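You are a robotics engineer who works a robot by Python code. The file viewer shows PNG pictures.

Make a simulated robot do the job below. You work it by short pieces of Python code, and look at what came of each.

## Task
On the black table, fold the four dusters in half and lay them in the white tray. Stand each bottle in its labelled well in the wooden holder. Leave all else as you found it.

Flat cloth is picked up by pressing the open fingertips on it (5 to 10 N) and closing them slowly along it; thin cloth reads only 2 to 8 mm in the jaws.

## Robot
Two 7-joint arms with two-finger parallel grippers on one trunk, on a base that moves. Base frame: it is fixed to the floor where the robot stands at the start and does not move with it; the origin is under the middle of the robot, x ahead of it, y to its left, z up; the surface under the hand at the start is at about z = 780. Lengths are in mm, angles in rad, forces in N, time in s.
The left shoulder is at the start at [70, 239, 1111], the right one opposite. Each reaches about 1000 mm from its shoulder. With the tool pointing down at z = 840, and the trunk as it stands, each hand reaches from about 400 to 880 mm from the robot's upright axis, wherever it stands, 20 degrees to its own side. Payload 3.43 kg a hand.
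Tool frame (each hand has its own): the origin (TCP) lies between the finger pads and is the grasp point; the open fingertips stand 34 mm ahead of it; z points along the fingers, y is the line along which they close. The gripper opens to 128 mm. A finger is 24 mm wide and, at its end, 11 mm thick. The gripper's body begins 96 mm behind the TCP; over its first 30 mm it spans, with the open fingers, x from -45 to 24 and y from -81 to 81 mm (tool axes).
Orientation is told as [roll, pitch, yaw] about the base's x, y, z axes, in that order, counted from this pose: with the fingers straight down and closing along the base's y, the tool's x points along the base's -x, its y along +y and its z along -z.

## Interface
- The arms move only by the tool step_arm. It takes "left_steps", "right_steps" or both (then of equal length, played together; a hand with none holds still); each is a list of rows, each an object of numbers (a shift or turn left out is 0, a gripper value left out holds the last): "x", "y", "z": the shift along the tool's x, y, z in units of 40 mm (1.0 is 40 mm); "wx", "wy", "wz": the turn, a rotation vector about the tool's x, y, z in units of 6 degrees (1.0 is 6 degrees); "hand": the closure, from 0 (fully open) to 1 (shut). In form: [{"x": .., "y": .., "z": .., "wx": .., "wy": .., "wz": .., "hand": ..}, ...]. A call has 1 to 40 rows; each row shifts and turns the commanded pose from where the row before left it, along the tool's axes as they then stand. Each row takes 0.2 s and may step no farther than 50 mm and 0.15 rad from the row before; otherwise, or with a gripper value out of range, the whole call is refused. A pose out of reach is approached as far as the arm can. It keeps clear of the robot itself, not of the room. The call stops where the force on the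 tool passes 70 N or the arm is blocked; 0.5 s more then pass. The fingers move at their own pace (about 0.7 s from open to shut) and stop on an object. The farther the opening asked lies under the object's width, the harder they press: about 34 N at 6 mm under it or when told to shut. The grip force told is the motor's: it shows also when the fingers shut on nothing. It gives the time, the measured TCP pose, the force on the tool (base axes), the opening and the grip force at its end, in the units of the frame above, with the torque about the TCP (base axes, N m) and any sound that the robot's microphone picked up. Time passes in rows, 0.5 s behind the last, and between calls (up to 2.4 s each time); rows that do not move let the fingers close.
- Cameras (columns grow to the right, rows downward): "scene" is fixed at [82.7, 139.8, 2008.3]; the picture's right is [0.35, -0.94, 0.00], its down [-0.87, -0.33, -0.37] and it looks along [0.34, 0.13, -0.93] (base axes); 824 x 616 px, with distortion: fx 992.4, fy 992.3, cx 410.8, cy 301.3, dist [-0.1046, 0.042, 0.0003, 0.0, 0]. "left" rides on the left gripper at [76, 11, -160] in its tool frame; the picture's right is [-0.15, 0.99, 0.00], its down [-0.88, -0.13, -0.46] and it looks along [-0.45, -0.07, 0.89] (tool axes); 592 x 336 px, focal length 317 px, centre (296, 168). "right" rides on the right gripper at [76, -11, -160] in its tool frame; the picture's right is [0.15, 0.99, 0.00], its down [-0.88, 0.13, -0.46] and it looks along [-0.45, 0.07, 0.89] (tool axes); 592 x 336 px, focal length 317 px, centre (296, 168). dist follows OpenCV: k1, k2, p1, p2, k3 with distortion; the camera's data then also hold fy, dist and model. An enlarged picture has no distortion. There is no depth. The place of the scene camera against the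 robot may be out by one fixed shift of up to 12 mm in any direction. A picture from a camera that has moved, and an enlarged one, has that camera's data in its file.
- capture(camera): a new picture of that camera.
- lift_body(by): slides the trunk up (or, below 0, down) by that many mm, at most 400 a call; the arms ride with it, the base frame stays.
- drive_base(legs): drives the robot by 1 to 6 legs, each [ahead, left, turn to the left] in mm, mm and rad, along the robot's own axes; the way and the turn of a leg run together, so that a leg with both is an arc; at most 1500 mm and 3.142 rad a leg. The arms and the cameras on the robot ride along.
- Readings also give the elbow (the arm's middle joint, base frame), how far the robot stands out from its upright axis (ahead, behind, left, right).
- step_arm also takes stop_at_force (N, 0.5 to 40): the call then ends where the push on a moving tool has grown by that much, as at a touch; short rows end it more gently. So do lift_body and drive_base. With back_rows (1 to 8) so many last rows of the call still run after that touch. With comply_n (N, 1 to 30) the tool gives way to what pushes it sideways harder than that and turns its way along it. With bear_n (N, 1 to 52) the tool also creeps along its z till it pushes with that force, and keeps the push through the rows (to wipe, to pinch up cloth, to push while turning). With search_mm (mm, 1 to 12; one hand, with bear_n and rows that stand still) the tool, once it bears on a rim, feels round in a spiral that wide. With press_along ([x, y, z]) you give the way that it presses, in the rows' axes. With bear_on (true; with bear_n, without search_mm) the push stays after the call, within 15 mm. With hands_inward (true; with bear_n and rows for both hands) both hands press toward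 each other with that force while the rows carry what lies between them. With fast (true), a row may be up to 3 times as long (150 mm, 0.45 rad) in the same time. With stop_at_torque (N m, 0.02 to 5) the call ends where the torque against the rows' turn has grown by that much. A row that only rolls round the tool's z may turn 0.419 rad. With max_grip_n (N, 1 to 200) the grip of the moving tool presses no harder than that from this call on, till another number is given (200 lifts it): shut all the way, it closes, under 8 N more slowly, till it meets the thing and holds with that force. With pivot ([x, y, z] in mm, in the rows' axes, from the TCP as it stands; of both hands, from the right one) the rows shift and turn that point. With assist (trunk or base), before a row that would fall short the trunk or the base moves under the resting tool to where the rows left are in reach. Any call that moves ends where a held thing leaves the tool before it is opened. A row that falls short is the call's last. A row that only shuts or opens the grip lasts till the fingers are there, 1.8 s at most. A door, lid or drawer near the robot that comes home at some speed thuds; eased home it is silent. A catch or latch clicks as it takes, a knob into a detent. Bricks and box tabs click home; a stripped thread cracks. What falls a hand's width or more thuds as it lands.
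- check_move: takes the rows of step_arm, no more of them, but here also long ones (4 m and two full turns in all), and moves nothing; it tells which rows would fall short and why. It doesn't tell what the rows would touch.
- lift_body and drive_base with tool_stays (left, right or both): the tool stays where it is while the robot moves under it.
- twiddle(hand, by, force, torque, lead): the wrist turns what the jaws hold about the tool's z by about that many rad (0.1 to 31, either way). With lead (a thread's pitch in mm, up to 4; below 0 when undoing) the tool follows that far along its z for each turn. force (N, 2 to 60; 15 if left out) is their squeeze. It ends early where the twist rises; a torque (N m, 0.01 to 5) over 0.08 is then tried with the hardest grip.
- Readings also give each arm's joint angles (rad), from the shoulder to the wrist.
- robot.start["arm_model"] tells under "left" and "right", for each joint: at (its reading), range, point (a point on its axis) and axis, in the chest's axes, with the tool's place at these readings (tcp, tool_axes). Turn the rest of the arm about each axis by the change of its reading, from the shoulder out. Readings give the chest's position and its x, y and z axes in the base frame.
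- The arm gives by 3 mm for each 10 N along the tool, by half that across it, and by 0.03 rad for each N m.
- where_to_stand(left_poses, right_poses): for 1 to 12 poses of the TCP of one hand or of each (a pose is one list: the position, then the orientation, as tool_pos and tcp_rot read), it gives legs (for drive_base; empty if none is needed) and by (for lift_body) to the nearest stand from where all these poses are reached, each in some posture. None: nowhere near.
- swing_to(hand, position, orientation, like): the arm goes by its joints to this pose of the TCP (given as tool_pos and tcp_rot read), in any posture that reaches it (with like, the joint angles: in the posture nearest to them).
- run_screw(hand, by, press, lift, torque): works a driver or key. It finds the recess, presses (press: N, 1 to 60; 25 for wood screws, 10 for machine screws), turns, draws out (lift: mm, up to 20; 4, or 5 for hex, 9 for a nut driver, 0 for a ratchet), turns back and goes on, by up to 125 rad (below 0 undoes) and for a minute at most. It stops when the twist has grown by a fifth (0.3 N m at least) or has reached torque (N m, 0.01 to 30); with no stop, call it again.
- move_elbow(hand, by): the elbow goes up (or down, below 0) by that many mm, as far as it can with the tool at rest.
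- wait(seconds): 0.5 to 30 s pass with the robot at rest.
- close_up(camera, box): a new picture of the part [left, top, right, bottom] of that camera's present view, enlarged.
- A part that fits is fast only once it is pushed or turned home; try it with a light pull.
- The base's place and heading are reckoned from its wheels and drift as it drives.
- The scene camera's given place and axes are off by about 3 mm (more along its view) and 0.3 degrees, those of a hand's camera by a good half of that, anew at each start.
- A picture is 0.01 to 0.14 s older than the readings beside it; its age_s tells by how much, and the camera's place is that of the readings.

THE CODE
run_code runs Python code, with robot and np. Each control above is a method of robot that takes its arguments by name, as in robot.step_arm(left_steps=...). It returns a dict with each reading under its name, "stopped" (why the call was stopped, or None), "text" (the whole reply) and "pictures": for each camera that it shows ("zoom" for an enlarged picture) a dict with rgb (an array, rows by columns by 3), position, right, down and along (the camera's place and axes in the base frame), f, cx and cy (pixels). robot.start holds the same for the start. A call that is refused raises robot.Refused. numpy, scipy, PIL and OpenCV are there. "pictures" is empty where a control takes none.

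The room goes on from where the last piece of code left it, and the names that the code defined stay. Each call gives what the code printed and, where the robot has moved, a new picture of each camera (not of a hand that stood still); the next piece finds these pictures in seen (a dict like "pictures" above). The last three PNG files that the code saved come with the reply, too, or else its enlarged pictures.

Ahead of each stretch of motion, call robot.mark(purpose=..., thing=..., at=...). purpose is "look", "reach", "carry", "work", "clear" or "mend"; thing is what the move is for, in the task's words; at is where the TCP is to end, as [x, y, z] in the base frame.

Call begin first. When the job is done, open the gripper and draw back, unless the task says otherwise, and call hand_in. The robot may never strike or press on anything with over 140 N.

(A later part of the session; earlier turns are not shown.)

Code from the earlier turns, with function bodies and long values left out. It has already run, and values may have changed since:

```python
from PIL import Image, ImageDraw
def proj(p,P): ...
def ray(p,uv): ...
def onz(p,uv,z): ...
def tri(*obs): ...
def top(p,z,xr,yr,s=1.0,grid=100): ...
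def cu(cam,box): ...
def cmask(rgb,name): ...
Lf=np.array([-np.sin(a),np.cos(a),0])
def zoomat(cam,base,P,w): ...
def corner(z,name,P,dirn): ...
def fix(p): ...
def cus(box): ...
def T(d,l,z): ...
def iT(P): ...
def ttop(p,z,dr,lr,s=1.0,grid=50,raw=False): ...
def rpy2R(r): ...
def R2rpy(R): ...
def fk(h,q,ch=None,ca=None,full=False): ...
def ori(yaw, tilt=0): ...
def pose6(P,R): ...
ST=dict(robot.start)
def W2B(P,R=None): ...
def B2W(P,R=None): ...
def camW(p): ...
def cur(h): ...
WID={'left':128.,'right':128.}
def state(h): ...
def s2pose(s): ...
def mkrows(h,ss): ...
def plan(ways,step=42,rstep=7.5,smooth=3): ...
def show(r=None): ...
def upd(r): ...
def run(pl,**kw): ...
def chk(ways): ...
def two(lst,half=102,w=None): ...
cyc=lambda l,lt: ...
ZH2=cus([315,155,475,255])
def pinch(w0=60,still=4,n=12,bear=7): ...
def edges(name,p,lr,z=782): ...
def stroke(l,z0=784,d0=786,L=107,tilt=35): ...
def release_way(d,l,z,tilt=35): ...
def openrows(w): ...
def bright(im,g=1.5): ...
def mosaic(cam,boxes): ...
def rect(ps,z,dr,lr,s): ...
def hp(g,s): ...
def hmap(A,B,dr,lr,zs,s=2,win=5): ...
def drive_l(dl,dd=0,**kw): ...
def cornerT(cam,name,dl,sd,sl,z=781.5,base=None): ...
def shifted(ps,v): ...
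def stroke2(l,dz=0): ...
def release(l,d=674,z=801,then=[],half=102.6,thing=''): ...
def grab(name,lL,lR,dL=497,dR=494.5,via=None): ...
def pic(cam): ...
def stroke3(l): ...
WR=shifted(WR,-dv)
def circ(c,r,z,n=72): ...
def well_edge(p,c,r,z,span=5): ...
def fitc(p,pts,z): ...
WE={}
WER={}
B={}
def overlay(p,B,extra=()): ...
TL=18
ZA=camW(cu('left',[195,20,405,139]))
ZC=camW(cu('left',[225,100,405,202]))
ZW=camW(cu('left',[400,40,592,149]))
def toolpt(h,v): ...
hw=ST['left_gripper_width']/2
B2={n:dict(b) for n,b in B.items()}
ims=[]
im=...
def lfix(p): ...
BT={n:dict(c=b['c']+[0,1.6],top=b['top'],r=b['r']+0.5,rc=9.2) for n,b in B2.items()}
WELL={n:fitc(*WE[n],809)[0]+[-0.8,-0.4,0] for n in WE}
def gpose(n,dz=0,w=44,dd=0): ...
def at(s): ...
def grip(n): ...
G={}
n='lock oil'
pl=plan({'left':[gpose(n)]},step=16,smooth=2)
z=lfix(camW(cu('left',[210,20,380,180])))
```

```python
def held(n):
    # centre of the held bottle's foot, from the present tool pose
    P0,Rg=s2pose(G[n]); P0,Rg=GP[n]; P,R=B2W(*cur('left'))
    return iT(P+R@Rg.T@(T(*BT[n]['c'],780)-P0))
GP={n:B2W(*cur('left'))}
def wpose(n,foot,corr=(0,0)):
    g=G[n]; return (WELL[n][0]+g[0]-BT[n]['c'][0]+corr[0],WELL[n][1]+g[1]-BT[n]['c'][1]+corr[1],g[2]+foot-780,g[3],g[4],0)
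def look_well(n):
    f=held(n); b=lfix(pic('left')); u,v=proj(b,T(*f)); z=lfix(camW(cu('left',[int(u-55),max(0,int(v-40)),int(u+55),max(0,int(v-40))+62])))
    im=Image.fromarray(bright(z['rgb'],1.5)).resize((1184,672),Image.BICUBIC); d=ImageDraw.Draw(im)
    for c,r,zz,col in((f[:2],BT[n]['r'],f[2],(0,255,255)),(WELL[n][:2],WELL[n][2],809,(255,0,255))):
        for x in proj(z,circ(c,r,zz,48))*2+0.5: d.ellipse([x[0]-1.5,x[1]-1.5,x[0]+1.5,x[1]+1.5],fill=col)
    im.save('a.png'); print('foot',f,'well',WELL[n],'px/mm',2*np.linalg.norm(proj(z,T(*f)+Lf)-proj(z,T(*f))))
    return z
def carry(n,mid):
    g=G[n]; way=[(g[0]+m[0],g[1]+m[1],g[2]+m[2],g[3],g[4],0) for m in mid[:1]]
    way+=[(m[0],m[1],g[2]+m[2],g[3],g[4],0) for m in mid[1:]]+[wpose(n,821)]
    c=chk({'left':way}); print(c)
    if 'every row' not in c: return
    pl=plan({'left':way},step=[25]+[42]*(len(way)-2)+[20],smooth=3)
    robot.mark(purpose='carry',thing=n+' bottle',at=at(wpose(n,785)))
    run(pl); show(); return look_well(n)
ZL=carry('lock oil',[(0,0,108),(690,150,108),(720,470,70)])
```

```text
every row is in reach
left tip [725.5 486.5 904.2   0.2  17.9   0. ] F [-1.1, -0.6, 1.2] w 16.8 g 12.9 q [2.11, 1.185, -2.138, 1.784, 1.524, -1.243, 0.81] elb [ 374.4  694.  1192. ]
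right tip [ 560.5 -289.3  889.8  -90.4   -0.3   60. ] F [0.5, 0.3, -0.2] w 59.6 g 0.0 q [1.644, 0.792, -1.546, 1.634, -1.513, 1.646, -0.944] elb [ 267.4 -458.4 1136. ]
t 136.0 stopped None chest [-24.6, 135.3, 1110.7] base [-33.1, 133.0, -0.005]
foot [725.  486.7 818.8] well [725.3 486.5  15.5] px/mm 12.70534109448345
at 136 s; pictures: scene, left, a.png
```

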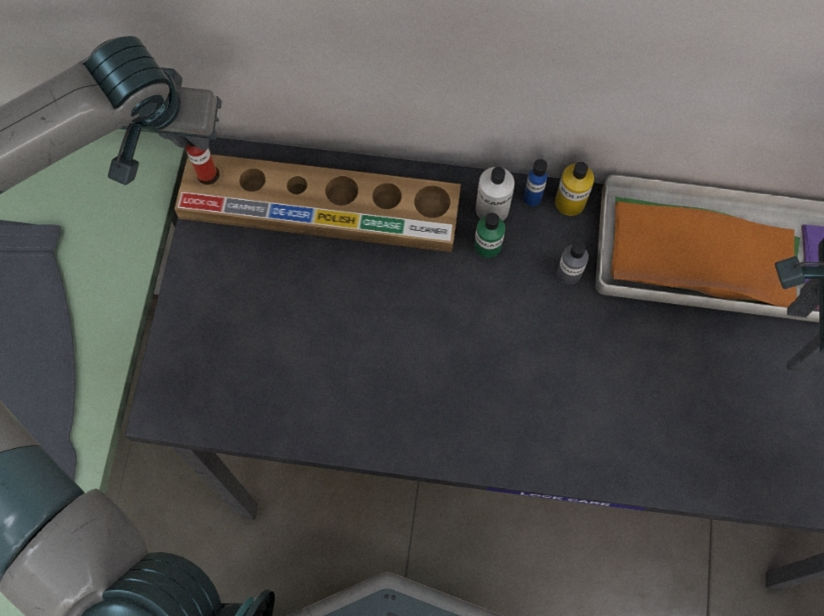

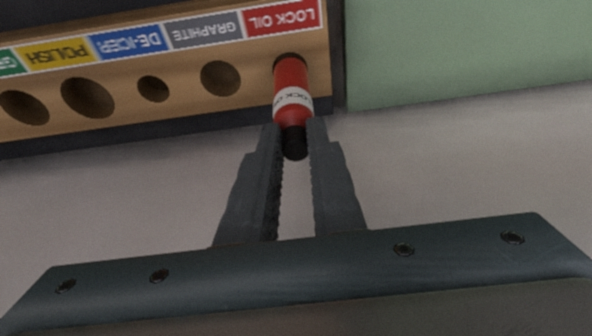

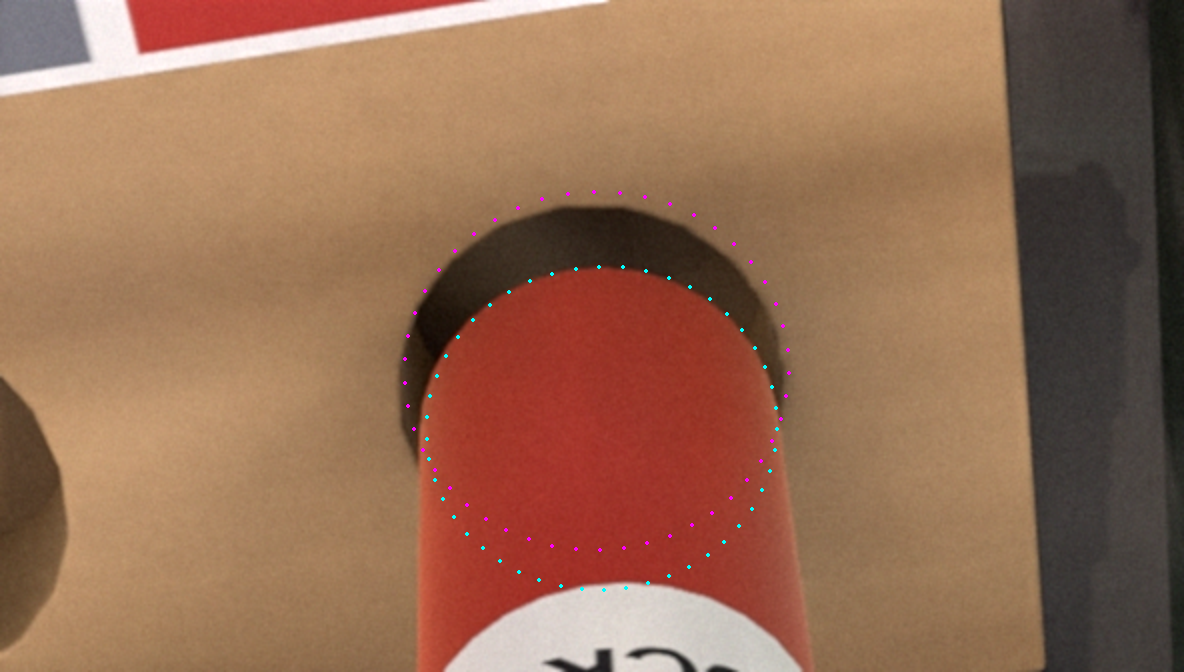

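```python
ZW2=lfix(camW(cu('left',[0,50,130,135]))); ZW3=lfix(camW(cu('left',[125,45,255,119])))
for n_,p in(('grease',ZW2),('polish',ZW2),('de-icer',ZW3),('graphite',ZW3),('grease',lfix(ZW)),('cleaner',lfix(ZW))):
    c=WELL[n_]; pts=well_edge(p,c[:2],c[2],809,4); q,e=fitc(p,pts,809); pts=well_edge(p,q[:2],q[2],809,2)
    print(n_,c,[fitc(p,pts,z)[0] for z in(808,809,810,811)],len(pts))
```

```text
grease [725.7 237.8  20. ] [array([726.8, 236.6,  20. ]), array([726.3, 237.6,  19.9]), array([725.8, 238.6,  19.9]), array([725.2, 239.6,  19.8])] 59
polish [725.6 300.   22.5] [array([726.7, 298.9,  22.5]), array([726.2, 299.7,  22.4]), array([725.7, 300.4,  22.4]), array([725.2, 301.2,  22.3])] 72
de-icer [725.5 362.1  14. ] [array([726.8, 361.2,  14.1]), array([726.3, 361.7,  14. ]), array([725.7, 362.2,  13.9]), array([725.2, 362.8,  13.9])] 72
graphite [725.4 424.3  18. ] [array([726.7, 423.5,  18.1]), array([726.2, 423.8,  18. ]), array([725.7, 424.1,  17.9]), array([725.2, 424.4,  17.8])] 72
grease [725.7 237.8  20. ] [array([726.9, 238.6,  20. ]), array([726.2, 237.9,  19.9]), array([725.5, 237.2,  19.8]), array([724.8, 236.4,  19.8])] 72
cleaner [725.8 175.7  24.5] [array([726.8, 176.3,  24.5]), array([726.1, 175.8,  24.4]), array([725.5, 175.4,  24.3]), array([724.8, 174.9,  24.2])] 72
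at 136 s; pictures: 227_zoom.png, 228_zoom.png
```

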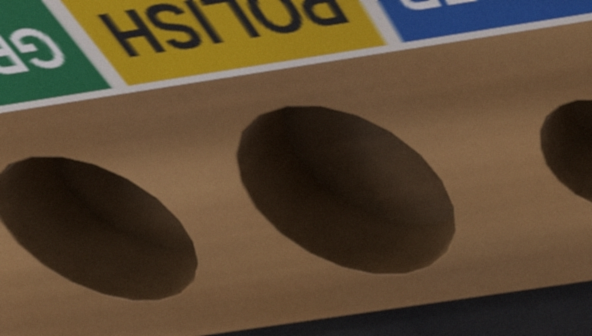

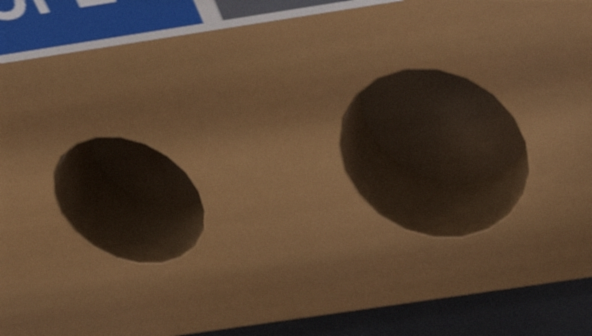

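```python
for k,l in zip(['cleaner','grease','polish','de-icer','graphite','lock oil'],[175.8,237.8,299.8,361.8,423.8,486.0]): WELL[k][:2]=[726.2,l]
def insert(n,corr=(0,0),zend=783):
    f=held(n); s=state('left'); dx=np.array([WELL[n][0]-f[0]+corr[0],WELL[n][1]-f[1]+corr[1]])
    zs_=[815,811,807,802,797,792,789]+list(np.arange(787.5,zend-0.1,-1.0))
    ss=[s+np.array([dx[0],dx[1],z-f[2],0,0,0]) for z in zs_ if z<f[2]-1]
    r=upd(robot.step_arm(left_steps=mkrows('left',ss),stop_at_force=4)); show(); print('foot',held(n))
insert('lock oil'); ZL=look_well('lock oil')
```

```text
STOPPED stopped in row 12 (left hand): the force on the tool changed by as much as was asked; the commanded pose now lies on the row's line, as far along as the tool got
left tip [727.6 485.1 873.3   0.3  17.9   0. ] F [-0.5, -1.9, 2.1] w 16.8 g 13.2 q [2.014, 1.192, -2.096, 1.784, 1.475, -1.204, 0.829] elb [ 379.5  693.9 1176. ]
right tip [ 560.5 -289.3  889.6  -90.4   -0.3   60. ] F [0.2, 0.2, -0.3] w 59.6 g 0.1 q [1.644, 0.791, -1.546, 1.634, -1.513, 1.646, -0.946] elb [ 267.4 -458.4 1136. ]
t 139.0 stopped stopped in row 12 (left hand): the force on the tool changed by as much as was asked; the commanded pose now lies on the row's line, as far along as the tool got chest [-24.7, 135.3, 1110.9] base [-33.1, 133.0, -0.005]
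foot [727.1 485.3 787.9]
foot [727.1 485.3 787.9] well [726.2 486.   15.5] px/mm 12.703287797059165
at 139 s; pictures: scene, left, a.png
```

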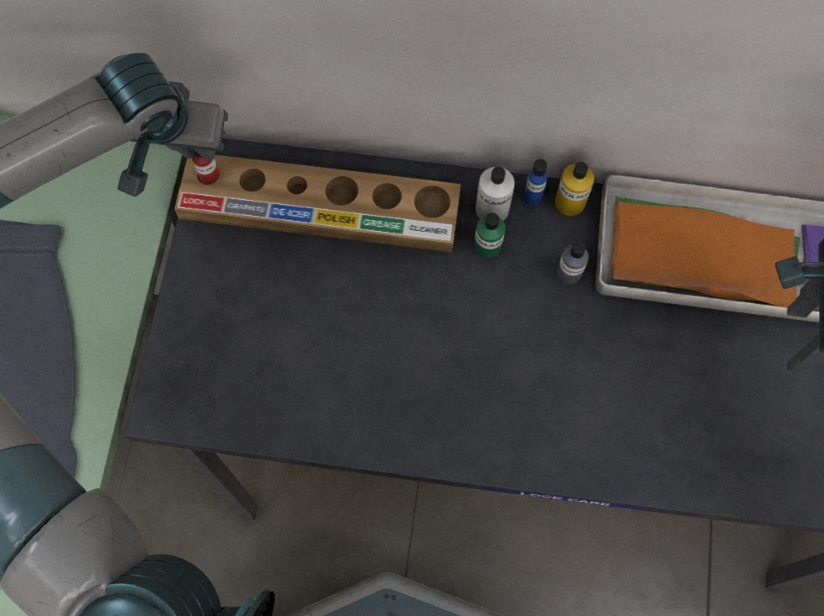

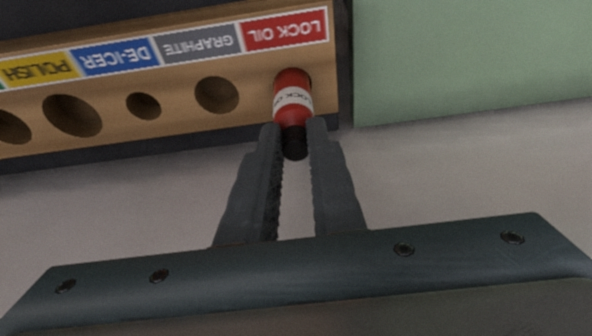

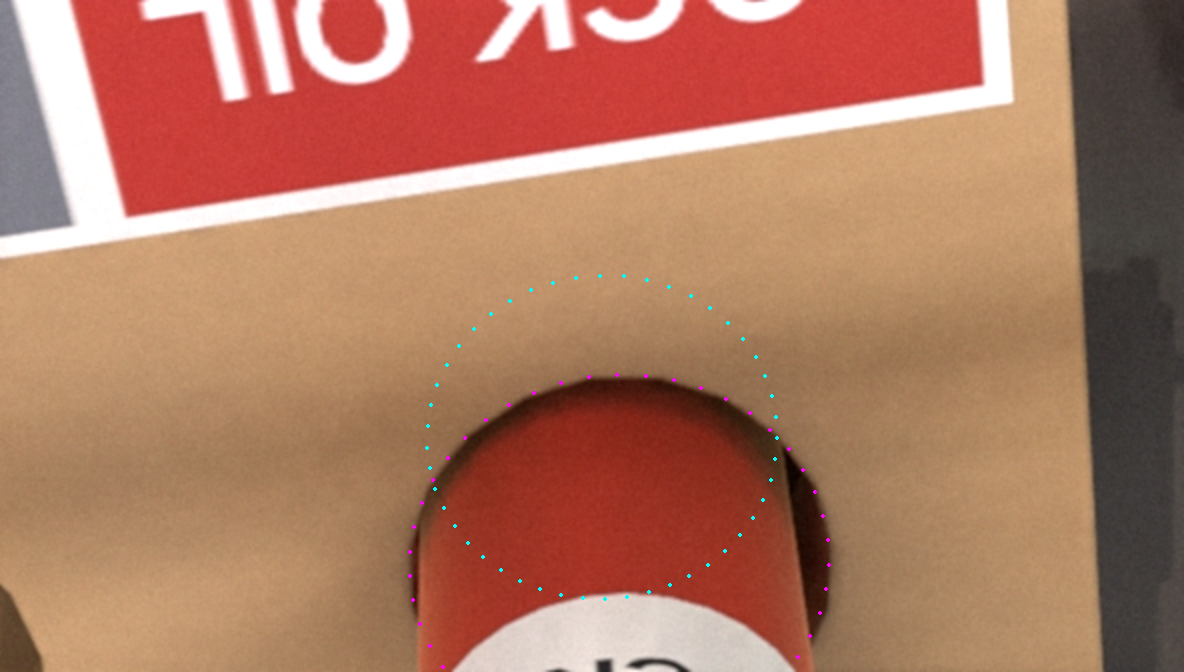

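```python
ims=[]
for p,n_ in((WR[1],'cleaner'),(ZH2,'cleaner')):
    im=Image.fromarray(bright(p['rgb'],3)); c=proj(p,T(*WELL[n_][:2],809)); im=im.resize((im.width*3,im.height*3),Image.BICUBIC); d=ImageDraw.Draw(im)
    q=fitc(p,(WER if p is WR[1] else WE)[n_][1],809.2)[0]
    for zz,col in((788,(0,255,255)),(784,(255,0,255))):
        for x in proj(p,circ(q[:2],q[2],zz,60))*3+1: d.ellipse([x[0]-1.5,x[1]-1.5,x[0]+1.5,x[1]+1.5],fill=col)
    ims.append(np.array(im.crop((int(c[0]*3-320),int(c[1]*3-270),int(c[0]*3+320),int(c[1]*3+270)))))
Image.fromarray(np.hstack(ims)).save('a.png')
```

```text
at 139 s; pictures: a.png
```

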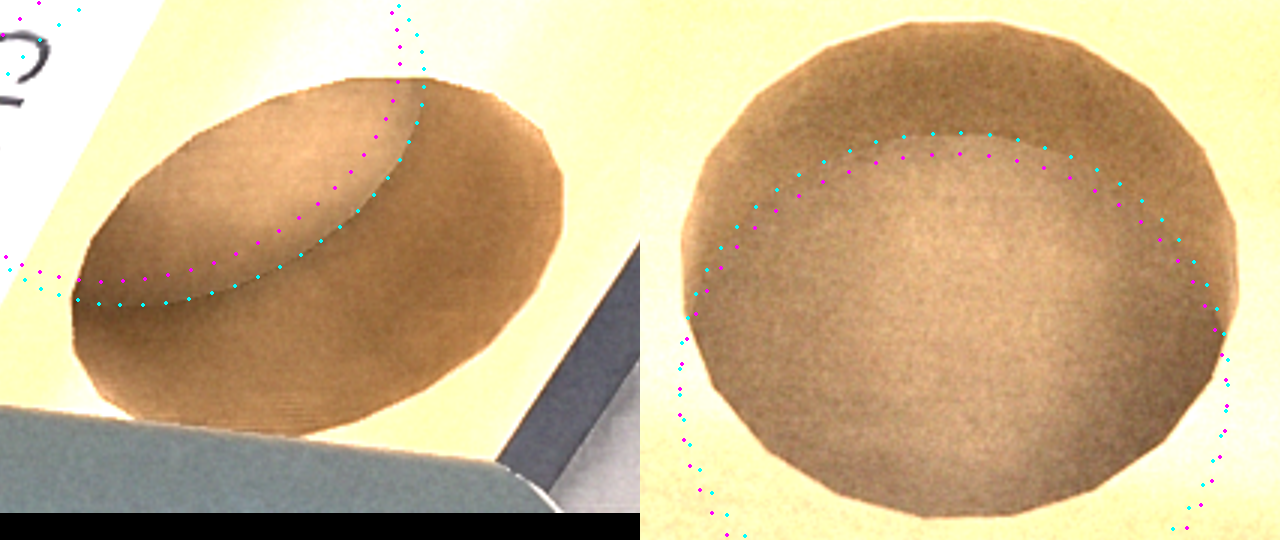

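```python
def let_go_and_reach(prev,n,via):
    s=state('left'); WID['left']=44.
    s[5]=44
    up=s+np.array([-8,0,32,0,0,0]); up[2]=max(up[2],895); up[3:5]=[0,TL]
    way=[tuple(up)]+[(v[0],v[1],v[2],0,TL,44) for v in via]+[gpose(n,40,dd=-10),gpose(n)]
    c=chk({'left':way}); print(c)
    if 'every row' not in c: return False
    pl=plan({'left':way},step=[18]+[45]*(len(way)-2)+[16],smooth=3)
    robot.mark(purpose='clear',thing=prev+' bottle',at=at(up))
    upd(robot.step_arm(left_steps=[dict(hand=1-44/128)]))
    robot.mark(purpose='reach',thing=n+' bottle',at=at(way[-1]))
    run(pl); show()
    if ST['stopped']: return False
    grip(n); GP[n]=B2W(*cur('left'))
    return 14<ST['left_gripper_width']<20
if let_go_and_reach('lock oil','graphite',[(690,120,918)]):
    ZL=carry('graphite',[(0,5,108),(680,150,108),(720,410,70)])
```

```text
every row is in reach
left tip [660.  -20.4 848.4   0.1  18.1  44. ] F [-1.5, -0.8, 0.6] w 43.8 g 0.1 q [1.831, 0.161, -1.955, 1.587, 1.499, -1.253, 1.669] elb [ 537.4  300.  1210. ]
right tip [ 560.2 -290.7  889.3  -90.4   -0.3   60. ] F [-0.1, 0.2, -0.3] w 59.6 g 0.0 q [1.644, 0.792, -1.546, 1.637, -1.515, 1.644, -0.942] elb [ 267.2 -459.4 1137. ]
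t 145.1 stopped None chest [-23.8, 133.3, 1112.0] base [-33.1, 133.0, -0.005]
left tip [659.7 -20.4 849.7  -0.1  17.9   0. ] F [-2.3, -0.8, 3.5] w 17.2 g 12.7 q [1.831, 0.159, -1.951, 1.58, 1.506, -1.26, 1.66] elb [ 537.2  299.  1210. ]
right tip [ 560.  -290.8  889.3  -90.4   -0.3   60. ] F [-0.2, 0.3, -0.4] w 59.6 g 0.0 q [1.644, 0.792, -1.546, 1.637, -1.515, 1.644, -0.942] elb [ 267.4 -458.4 1137. ]
t 147.0 stopped None chest [-24.1, 133.3, 1112.0] base [-33.1, 133.0, -0.005]
every row is in reach
left tip [727.3 423.7 887.8   0.2  18.    0. ] F [-1.6, -0.7, 0.0] w 17.2 g 12.4 q [1.995, 1.093, -2.049, 1.827, 1.471, -1.237, 0.967] elb [ 409.1  665.8 1190. ]
right tip [ 560.5 -289.5  889.8  -90.4   -0.3   60. ] F [-0.2, -0.2, -0.5] w 59.6 g 0.0 q [1.644, 0.792, -1.546, 1.635, -1.513, 1.646, -0.944] elb [ 267.4 -458.4 1136. ]
t 152.2 stopped None chest [-24.4, 135.1, 1111.3] base [-33.1, 133.0, -0.005]
foot [726.7 422.6 818. ] well [726.2 423.8  18. ] px/mm 13.249427800322644
at 152 s; pictures: scene, left, a.png
```

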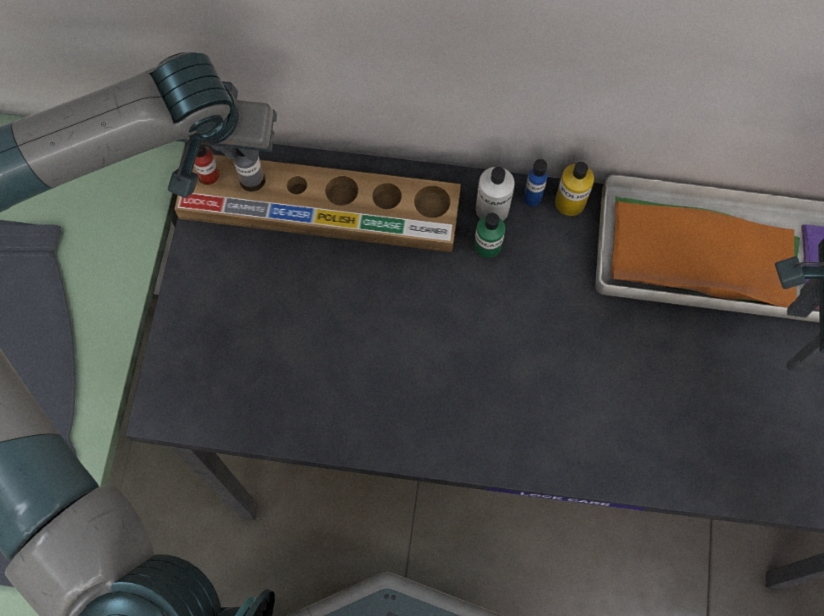

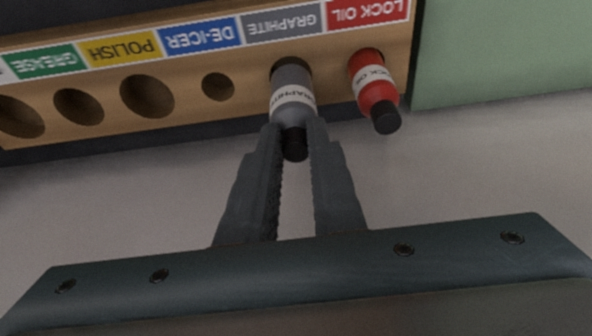

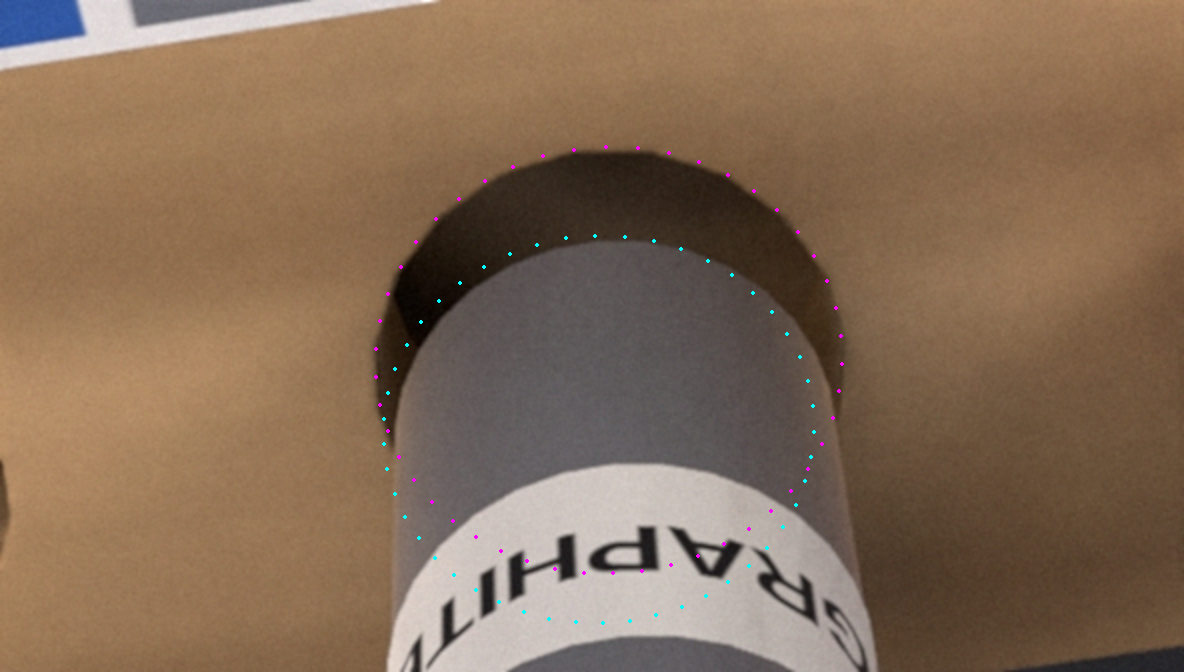

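```python
def insert(n,corr=(0,0)):
    f=held(n); s=state('left'); dx=np.array([WELL[n][0]-f[0]+corr[0],WELL[n][1]-f[1]+corr[1]])
    zs_=[815,811,807,802,797,793,790.5,789,788,787.2,786.5]
    ss=[s+np.array([dx[0],dx[1],z-f[2],0,0,0]) for z in zs_ if z<f[2]-1]
    r=upd(robot.step_arm(left_steps=mkrows('left',ss),stop_at_force=5)); show(); f=held(n); print('foot',f)
    return f[2]<789.5
ok=insert('graphite',(-0.2,-1.2)); print(ok)
if ok and let_go_and_reach('graphite','polish',[(740,130,922)]):
    z=lfix(camW(cu('left',[210,20,380,180]))); overlay(z,{'polish':BT['polish']},(30,)).resize((1184,672)).save('b.png')
```

```text
left tip [726.5 423.7 857.6   0.1  18.1   0. ] F [-0.7, -1.2, 3.1] w 17.2 g 12.1 q [1.937, 1.094, -2.056, 1.834, 1.422, -1.19, 0.993] elb [ 413.2  665.9 1177. ]
right tip [ 560.2 -289.6  889.9  -90.4   -0.3   60. ] F [-0.2, -0.2, -0.5] w 59.6 g 0.1 q [1.644, 0.792, -1.546, 1.635, -1.513, 1.646, -0.944] elb [ 267.4 -458.4 1136. ]
t 154.6 stopped None chest [-24.7, 135.1, 1111.3] base [-33.1, 133.0, -0.005]
foot [726.  422.8 787.8]
True
every row is in reach
left tip [766.3 -12.5 867.   -0.4  18.2  44. ] F [-1.4, -1.8, 0.7] w 44.0 g 0.1 q [1.78, 0.143, -1.916, 1.22, 1.562, -1.26, 1.312] elb [ 540.3  290.1 1190. ]
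right tip [ 560.2 -290.7  889.3  -90.4   -0.3   60. ] F [-0.2, 0.0, -0.2] w 59.6 g 0.1 q [1.646, 0.792, -1.545, 1.639, -1.513, 1.646, -0.942] elb [ 266.3 -459.1 1136. ]
t 160.2 stopped None chest [-23.5, 133.3, 1111.0] base [-33.1, 133.0, -0.005]
left tip [766.3 -12.2 866.8  -0.4  18.    0. ] F [-0.7, -1.2, 0.2] w 17.2 g 11.9 q [1.778, 0.143, -1.913, 1.218, 1.562, -1.262, 1.309] elb [ 540.5  291.1 1189. ]
right tip [ 560.1 -290.9  889.3  -90.4   -0.3   60. ] F [-0.2, 0.0, -0.2] w 59.6 g 0.1 q [1.646, 0.792, -1.545, 1.639, -1.513, 1.646, -0.942] elb [ 266.3 -459.1 1136. ]
t 161.9 stopped None chest [-23.5, 133.2, 1111.0] base [-33.1, 133.0, -0.005]
at 162 s; pictures: scene, left, b.png
```

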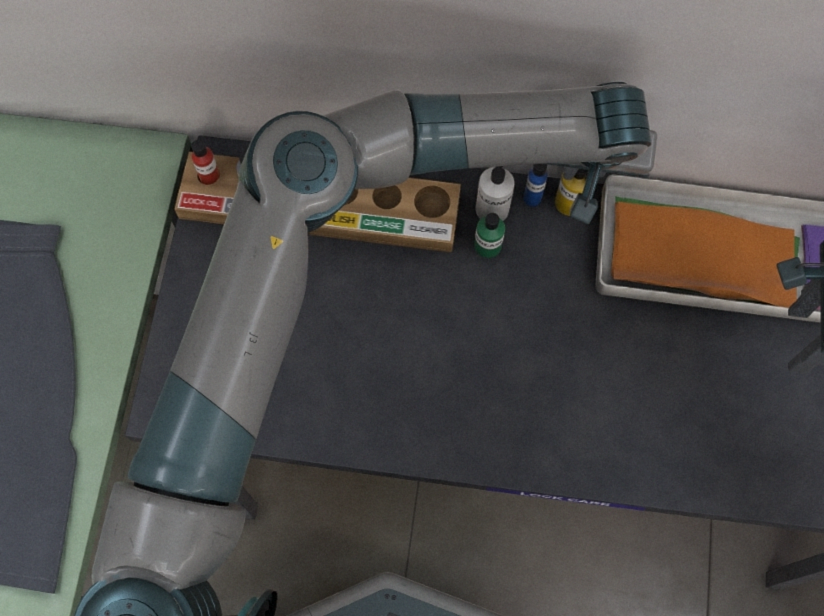

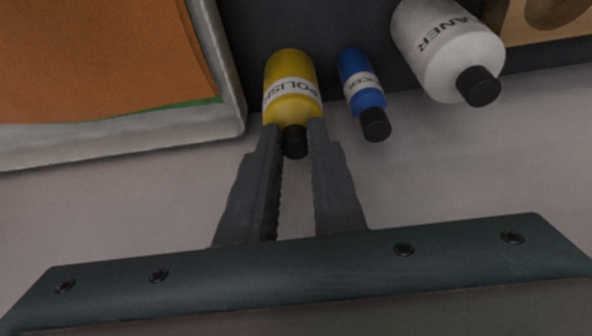

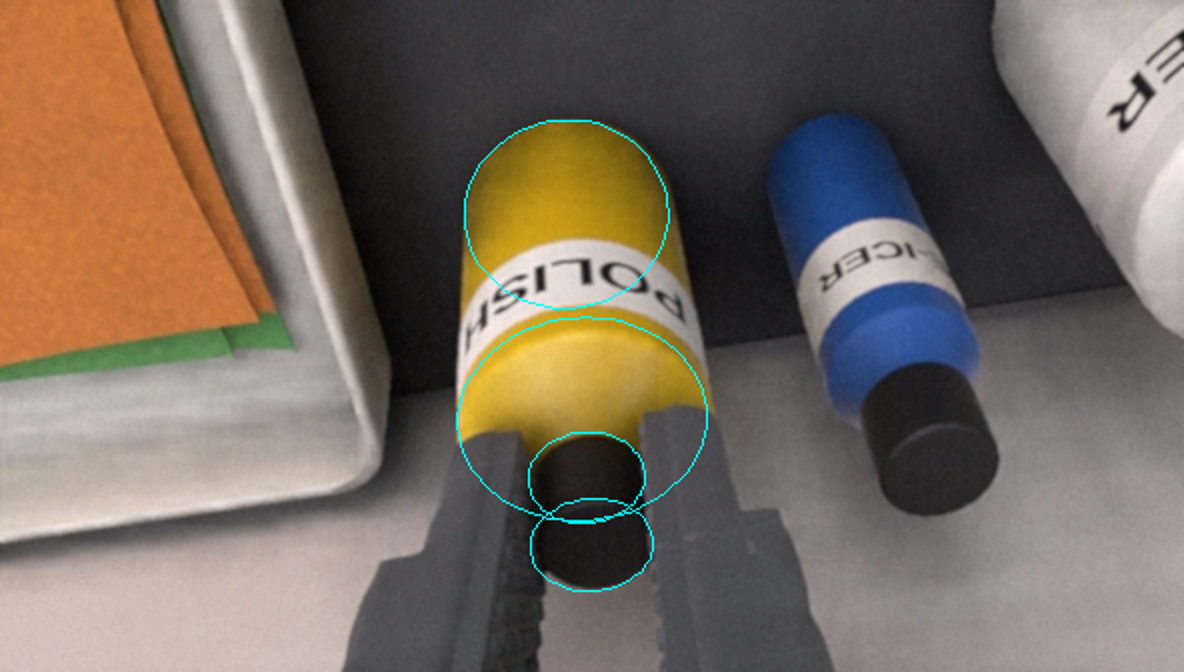

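```python
ZL=carry('polish',[(-6,0,122),(735,150,122),(727,290,75)])
```

```text
every row is in reach
left tip [725.1 299.9 907.1  -0.3  18.    0. ] F [-2.2, -0.6, 0.1] w 17.2 g 12.7 q [1.96, 0.86, -1.976, 1.836, 1.489, -1.279, 1.197] elb [ 468.8  589.  1214. ]
right tip [ 560.4 -289.7  889.6  -90.4   -0.3   60. ] F [0.2, 0.0, -0.4] w 59.6 g 0.1 q [1.644, 0.792, -1.546, 1.635, -1.513, 1.646, -0.944] elb [ 267.4 -458.4 1136. ]
t 166.8 stopped None chest [-24.0, 134.7, 1111.1] base [-33.1, 133.0, -0.005]
foot [724.7 299.  820.3] well [726.2 299.8  22.5] px/mm 12.657753953558718
at 167 s; pictures: scene, left, a.png
```

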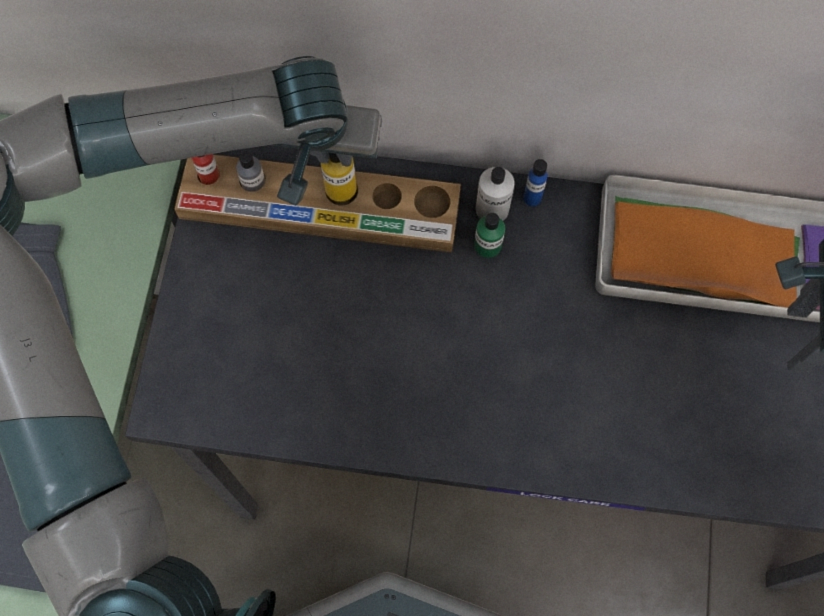

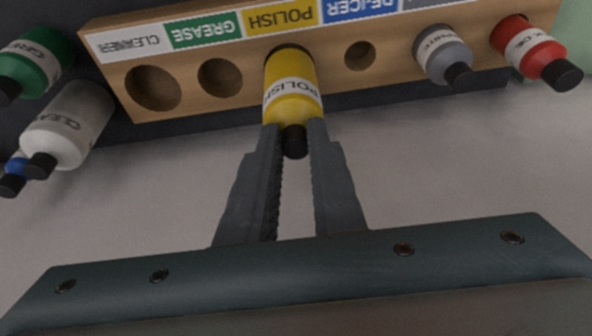

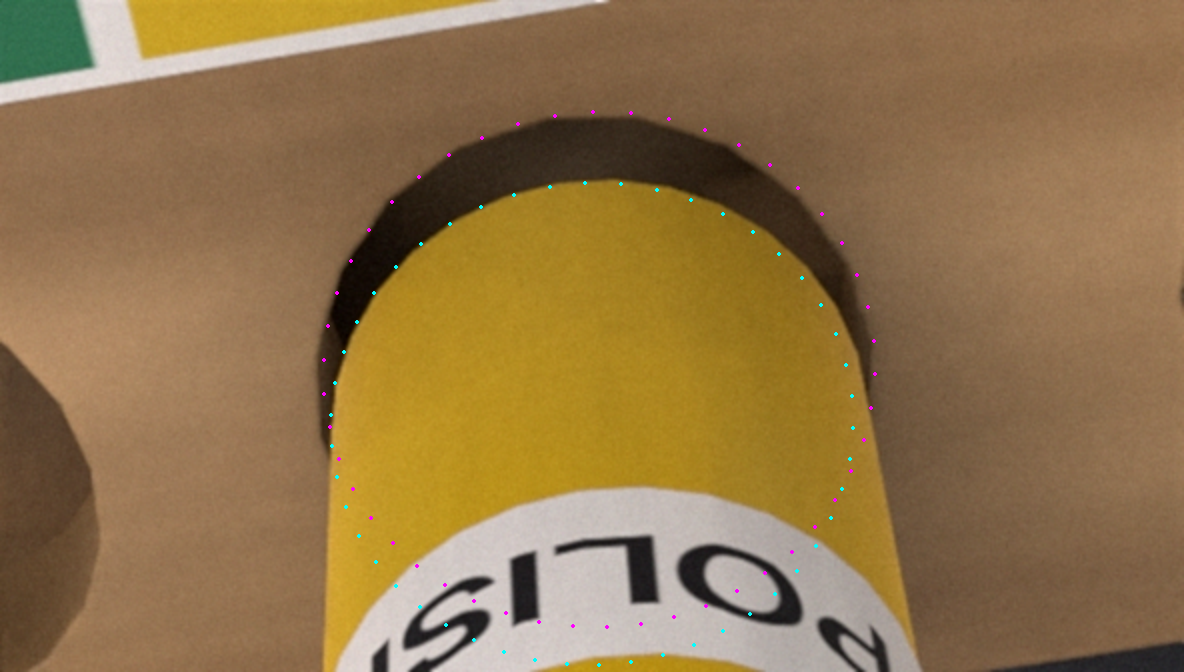

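```python
ok=insert('polish',(0.2,-0.8)); print(ok)
if ok and let_go_and_reach('polish','de-icer',[(735,150,920)]):
    ZL=carry('de-icer',[(-6,0,126),(730,150,126),(726,352,126)])
```

```text
left tip [726.7 299.2 874.9  -0.2  18.1   0. ] F [-1.8, -1.1, 2.7] w 17.2 g 12.8 q [1.902, 0.86, -1.984, 1.84, 1.435, -1.239, 1.222] elb [ 473.6  587.7 1198. ]
right tip [ 560.2 -289.8  889.8  -90.4   -0.3   60. ] F [-0.1, 0.0, -0.6] w 59.6 g 0.1 q [1.644, 0.792, -1.546, 1.635, -1.513, 1.646, -0.944] elb [ 267.4 -458.4 1136. ]
t 169.2 stopped None chest [-24.4, 134.7, 1111.1] base [-33.1, 133.0, -0.005]
foot [726.4 297.9 788.1]
True
every row is in reach
left tip [767.5  39.2 861.8   0.2  18.2  44. ] F [-1.3, -0.5, 1.1] w 44.2 g 0.0 q [1.792, 0.258, -1.93, 1.347, 1.531, -1.244, 1.337] elb [ 544.4  340.4 1192. ]
right tip [ 560.1 -290.8  889.3  -90.4   -0.3   60. ] F [-0.2, 0.1, -0.5] w 59.6 g 0.0 q [1.646, 0.794, -1.545, 1.639, -1.513, 1.646, -0.942] elb [ 266.3 -459.1 1136. ]
t 173.8 stopped None chest [-23.6, 133.5, 1110.7] base [-33.1, 132.9, -0.005]
left tip [767.5  39.3 861.7   0.2  18.    0. ] F [-0.4, -0.7, 1.5] w 16.8 g 12.3 q [1.791, 0.258, -1.927, 1.344, 1.532, -1.248, 1.335] elb [ 544.4  340.4 1192. ]
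right tip [ 560.2 -290.7  889.4  -90.4   -0.3   60. ] F [-0.1, 0.1, -0.6] w 59.6 g 0.0 q [1.646, 0.792, -1.545, 1.639, -1.513, 1.646, -0.942] elb [ 266.3 -459.1 1136. ]
t 175.6 stopped None chest [-23.6, 133.5, 1110.7] base [-33.1, 133.0, -0.005]
every row is in reach
left tip [729.6 362.1 901.3  -0.2  18.1   0. ] F [-1.6, -0.5, 0.7] w 16.8 g 12.3 q [1.953, 0.984, -1.972, 1.834, 1.471, -1.278, 1.079] elb [ 441.3  630.9 1198. ]
right tip [ 560.3 -289.6  889.7  -90.4   -0.3   60. ] F [-0.2, 0.1, -0.4] w 59.6 g 0.1 q [1.644, 0.792, -1.546, 1.635, -1.513, 1.644, -0.944] elb [ 267.4 -458.4 1136. ]
t 181.1 stopped None chest [-24.3, 135.0, 1111.5] base [-33.1, 133.0, -0.005]
foot [727.8 361.9 819.6] well [726.2 361.8  14. ] px/mm 12.87699398503004
at 181 s; pictures: scene, left, a.png
```

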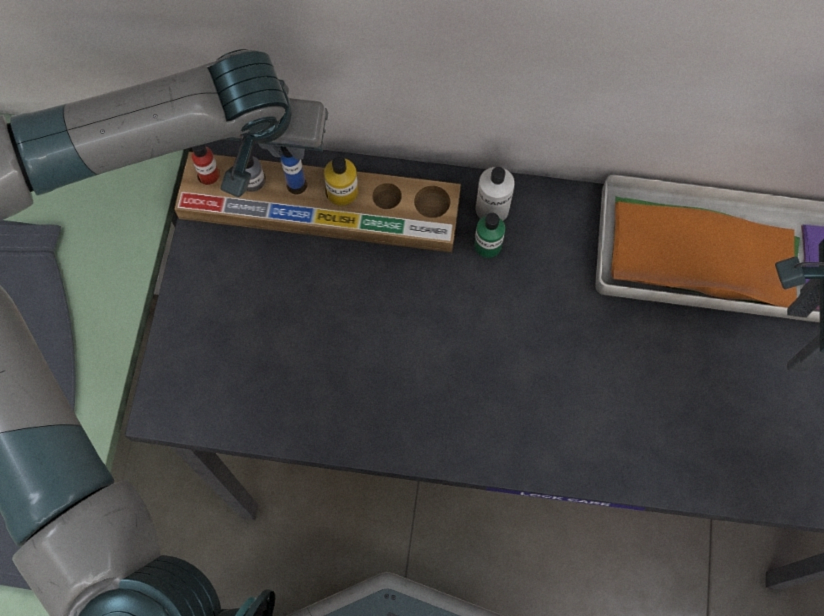

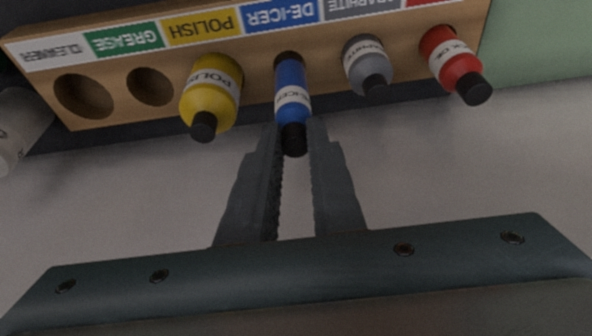

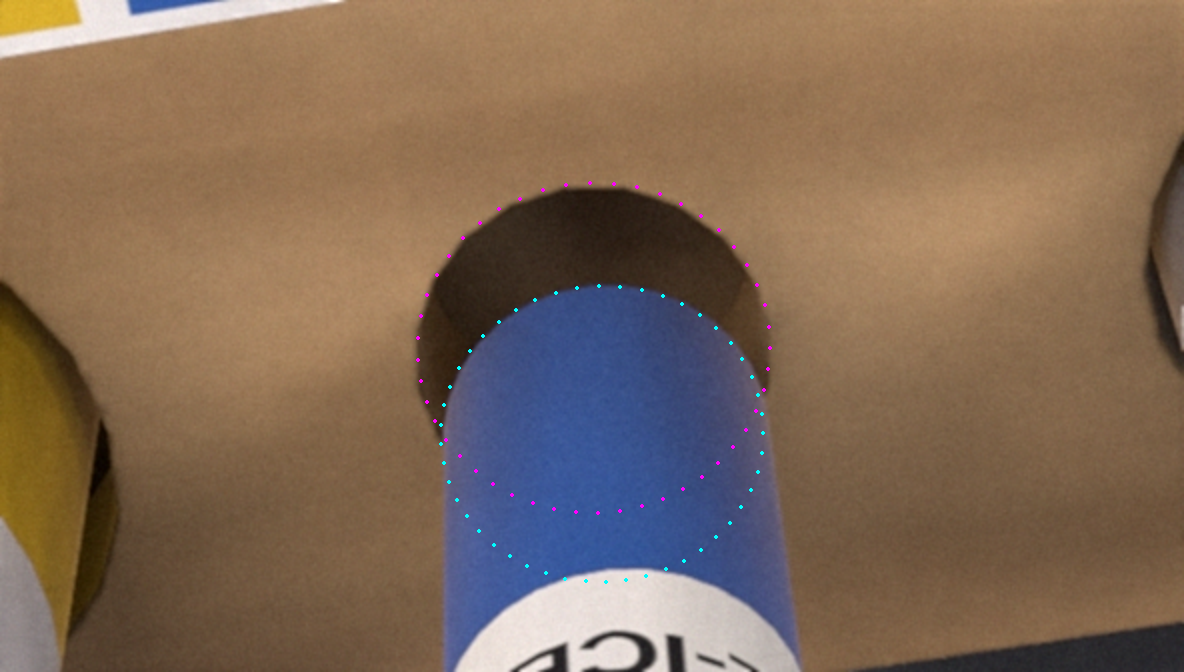

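```python
ok=insert('de-icer',(0.2,-0.3)); print(ok)
if ok and let_go_and_reach('de-icer','grease',[(700,240,915)]):
    ZL=carry('grease',[(-2,2,56),(720,225,56)])
```

```text
left tip [727.9 360.9 869.6   0.2  18.2   0. ] F [-1.7, -0.4, 3.7] w 16.8 g 12.5 q [1.897, 0.984, -1.981, 1.847, 1.415, -1.241, 1.117] elb [ 445.2  630.1 1184. ]
right tip [ 560.2 -289.7  889.8  -90.4   -0.3   60. ] F [0.0, 0.3, -0.3] w 59.6 g 0.0 q [1.644, 0.792, -1.546, 1.635, -1.513, 1.644, -0.944] elb [ 267.4 -458.4 1136. ]
t 184.0 stopped None chest [-24.6, 134.9, 1111.5] base [-33.1, 133.0, -0.005]
foot [726.3 361.  787.9]
True
every row is in reach
left tip [686.   94.4 848.8  -0.2  18.1  44. ] F [-0.7, -1.0, 0.8] w 43.8 g 0.1 q [1.81, 0.436, -1.922, 1.758, 1.41, -1.278, 1.578] elb [ 539.8  416.3 1196. ]
right tip [ 560.2 -290.5  889.4  -90.4   -0.3   60. ] F [-0.2, 0.1, 0.1] w 59.6 g 0.1 q [1.644, 0.792, -1.546, 1.637, -1.513, 1.646, -0.942] elb [ 267.2 -459.4 1136. ]
t 188.6 stopped None chest [-23.8, 133.9, 1111.4] base [-33.1, 133.0, -0.005]
left tip [685.4  94.4 848.9  -0.4  17.9   0. ] F [-0.8, -1.6, 0.8] w 17.2 g 12.2 q [1.817, 0.431, -1.93, 1.756, 1.419, -1.274, 1.576] elb [ 539.4  414.3 1199. ]
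right tip [ 560.2 -290.5  889.4  -90.4   -0.3   60. ] F [0.2, 0.0, 0.0] w 59.6 g 0.0 q [1.644, 0.792, -1.546, 1.637, -1.513, 1.646, -0.942] elb [ 267.2 -459.4 1136. ]
t 190.6 stopped None chest [-23.8, 133.8, 1111.5] base [-33.1, 133.0, -0.005]
every row is in reach
left tip [725.9 239.2 889.8  -0.3  17.9   0. ] F [-1.3, -1.3, 0.1] w 17.0 g 13.7 q [1.897, 0.738, -1.941, 1.801, 1.464, -1.274, 1.297] elb [ 498.1  541.4 1208. ]
right tip [ 560.3 -289.9  889.6  -90.4   -0.3   60. ] F [0.3, 0.2, -0.1] w 59.6 g 0.0 q [1.644, 0.792, -1.545, 1.637, -1.513, 1.646, -0.944] elb [ 267.2 -459.4 1136. ]
t 193.3 stopped None chest [-24.0, 134.5, 1110.8] base [-33.1, 132.9, -0.005]
foot [725.6 237.8 821. ] well [726.2 237.8  20. ] px/mm 13.257075758498237
at 193 s; pictures: scene, left, a.png
```

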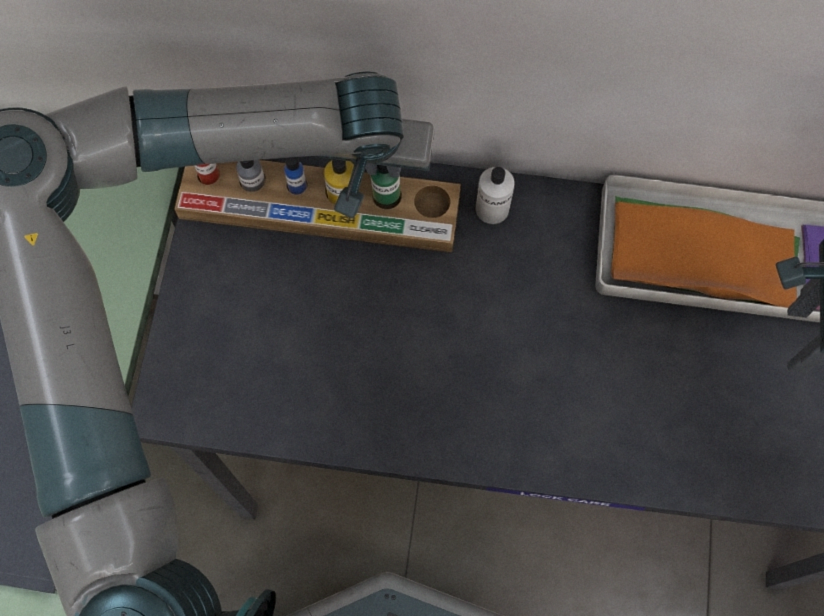

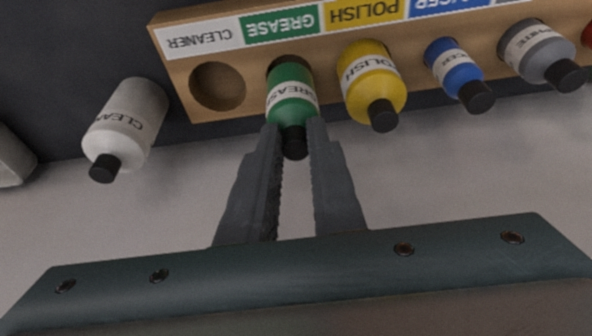

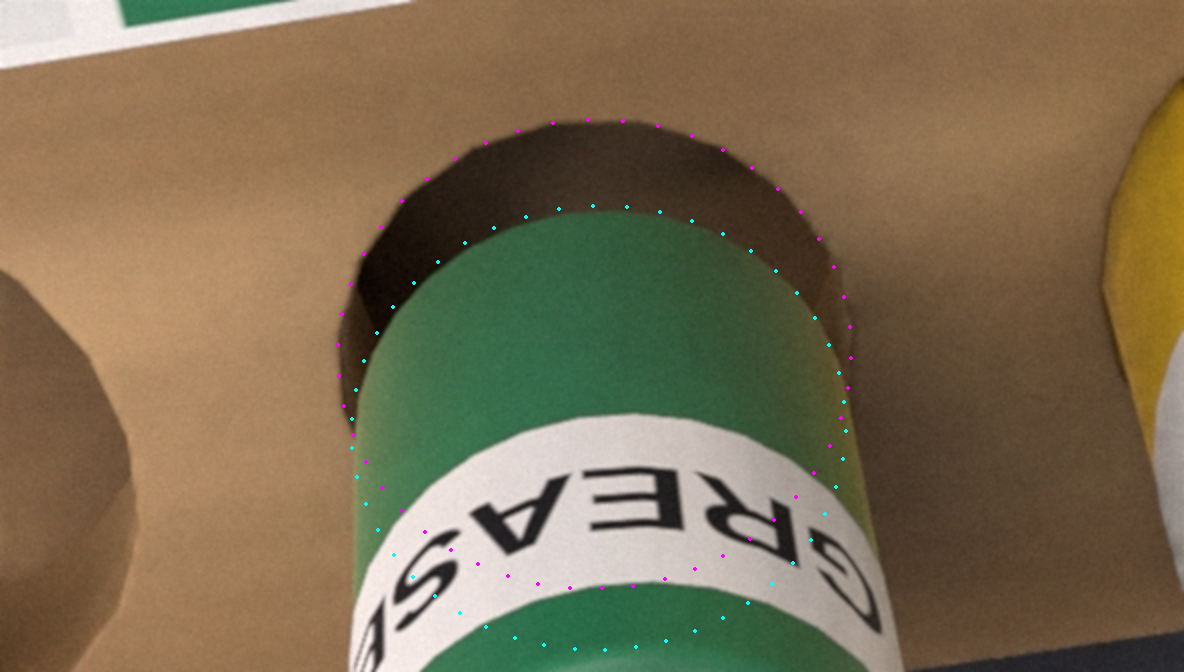

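```python
ok=insert('grease',(-0.3,-0.2)); print(ok)
if ok and let_go_and_reach('grease','cleaner',[(726,150,912)]):
    ZL=carry('cleaner',[(-2,0,54),(727,168,54)])
```

```text
left tip [726.8 239.  856.9  -0.1  18.3   0. ] F [-1.4, -0.9, 4.4] w 17.0 g 12.9 q [1.843, 0.733, -1.955, 1.806, 1.401, -1.244, 1.333] elb [ 503.5  538.1 1190. ]
right tip [ 560.  -290.   889.8  -90.4   -0.3   60. ] F [0.1, 0.1, 0.2] w 59.6 g 0.1 q [1.644, 0.792, -1.545, 1.637, -1.513, 1.646, -0.944] elb [ 267.2 -459.4 1136. ]
t 195.8 stopped None chest [-24.3, 134.3, 1110.9] base [-33.1, 133.0, -0.005]
foot [727.  238.2 788.1]
True
every row is in reach
left tip [742.2  92.6 871.   -0.1  17.8  44. ] F [-0.6, -0.4, 1.2] w 44.0 g 0.1 q [1.813, 0.405, -1.906, 1.552, 1.487, -1.276, 1.391] elb [ 540.9  402.7 1200. ]
right tip [ 560.1 -290.5  889.5  -90.4   -0.3   60. ] F [0.1, -0.1, 0.2] w 59.6 g 0.0 q [1.644, 0.794, -1.546, 1.639, -1.515, 1.644, -0.942] elb [ 266.3 -459.1 1137. ]
t 199.6 stopped None chest [-23.7, 133.8, 1112.1] base [-33.1, 133.0, -0.005]
left tip [742.   92.3 871.2  -0.1  17.7   0. ] F [-0.4, 0.3, 1.4] w 17.4 g 12.9 q [1.813, 0.403, -1.904, 1.548, 1.487, -1.279, 1.391] elb [ 540.7  401.7 1200. ]
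right tip [ 560.1 -290.4  889.5  -90.4   -0.3   60. ] F [-0.3, 0.0, 0.2] w 59.6 g 0.1 q [1.644, 0.792, -1.546, 1.639, -1.515, 1.644, -0.942] elb [ 267.2 -459.4 1137. ]
t 201.8 stopped None chest [-23.8, 133.8, 1112.1] base [-33.1, 133.0, -0.005]
every row is in reach
left tip [727.  175.2 911.7   0.   17.8   0. ] F [-0.5, -1.0, 0.1] w 17.2 g 12.8 q [1.908, 0.597, -1.911, 1.723, 1.515, -1.309, 1.351] elb [ 516.5  486.  1224. ]
right tip [ 560.3 -290.2  889.5  -90.4   -0.3   60. ] F [-0.1, -0.1, -0.1] w 59.6 g 0.0 q [1.644, 0.792, -1.545, 1.637, -1.513, 1.646, -0.942] elb [ 267.2 -459.4 1136. ]
t 204.1 stopped None chest [-23.8, 134.2, 1111.0] base [-33.1, 132.9, -0.005]
foot [726.2 175.6 820.5] well [726.2 175.8  24.5] px/mm 12.524717718434584
at 204 s; pictures: scene, left, a.png
```

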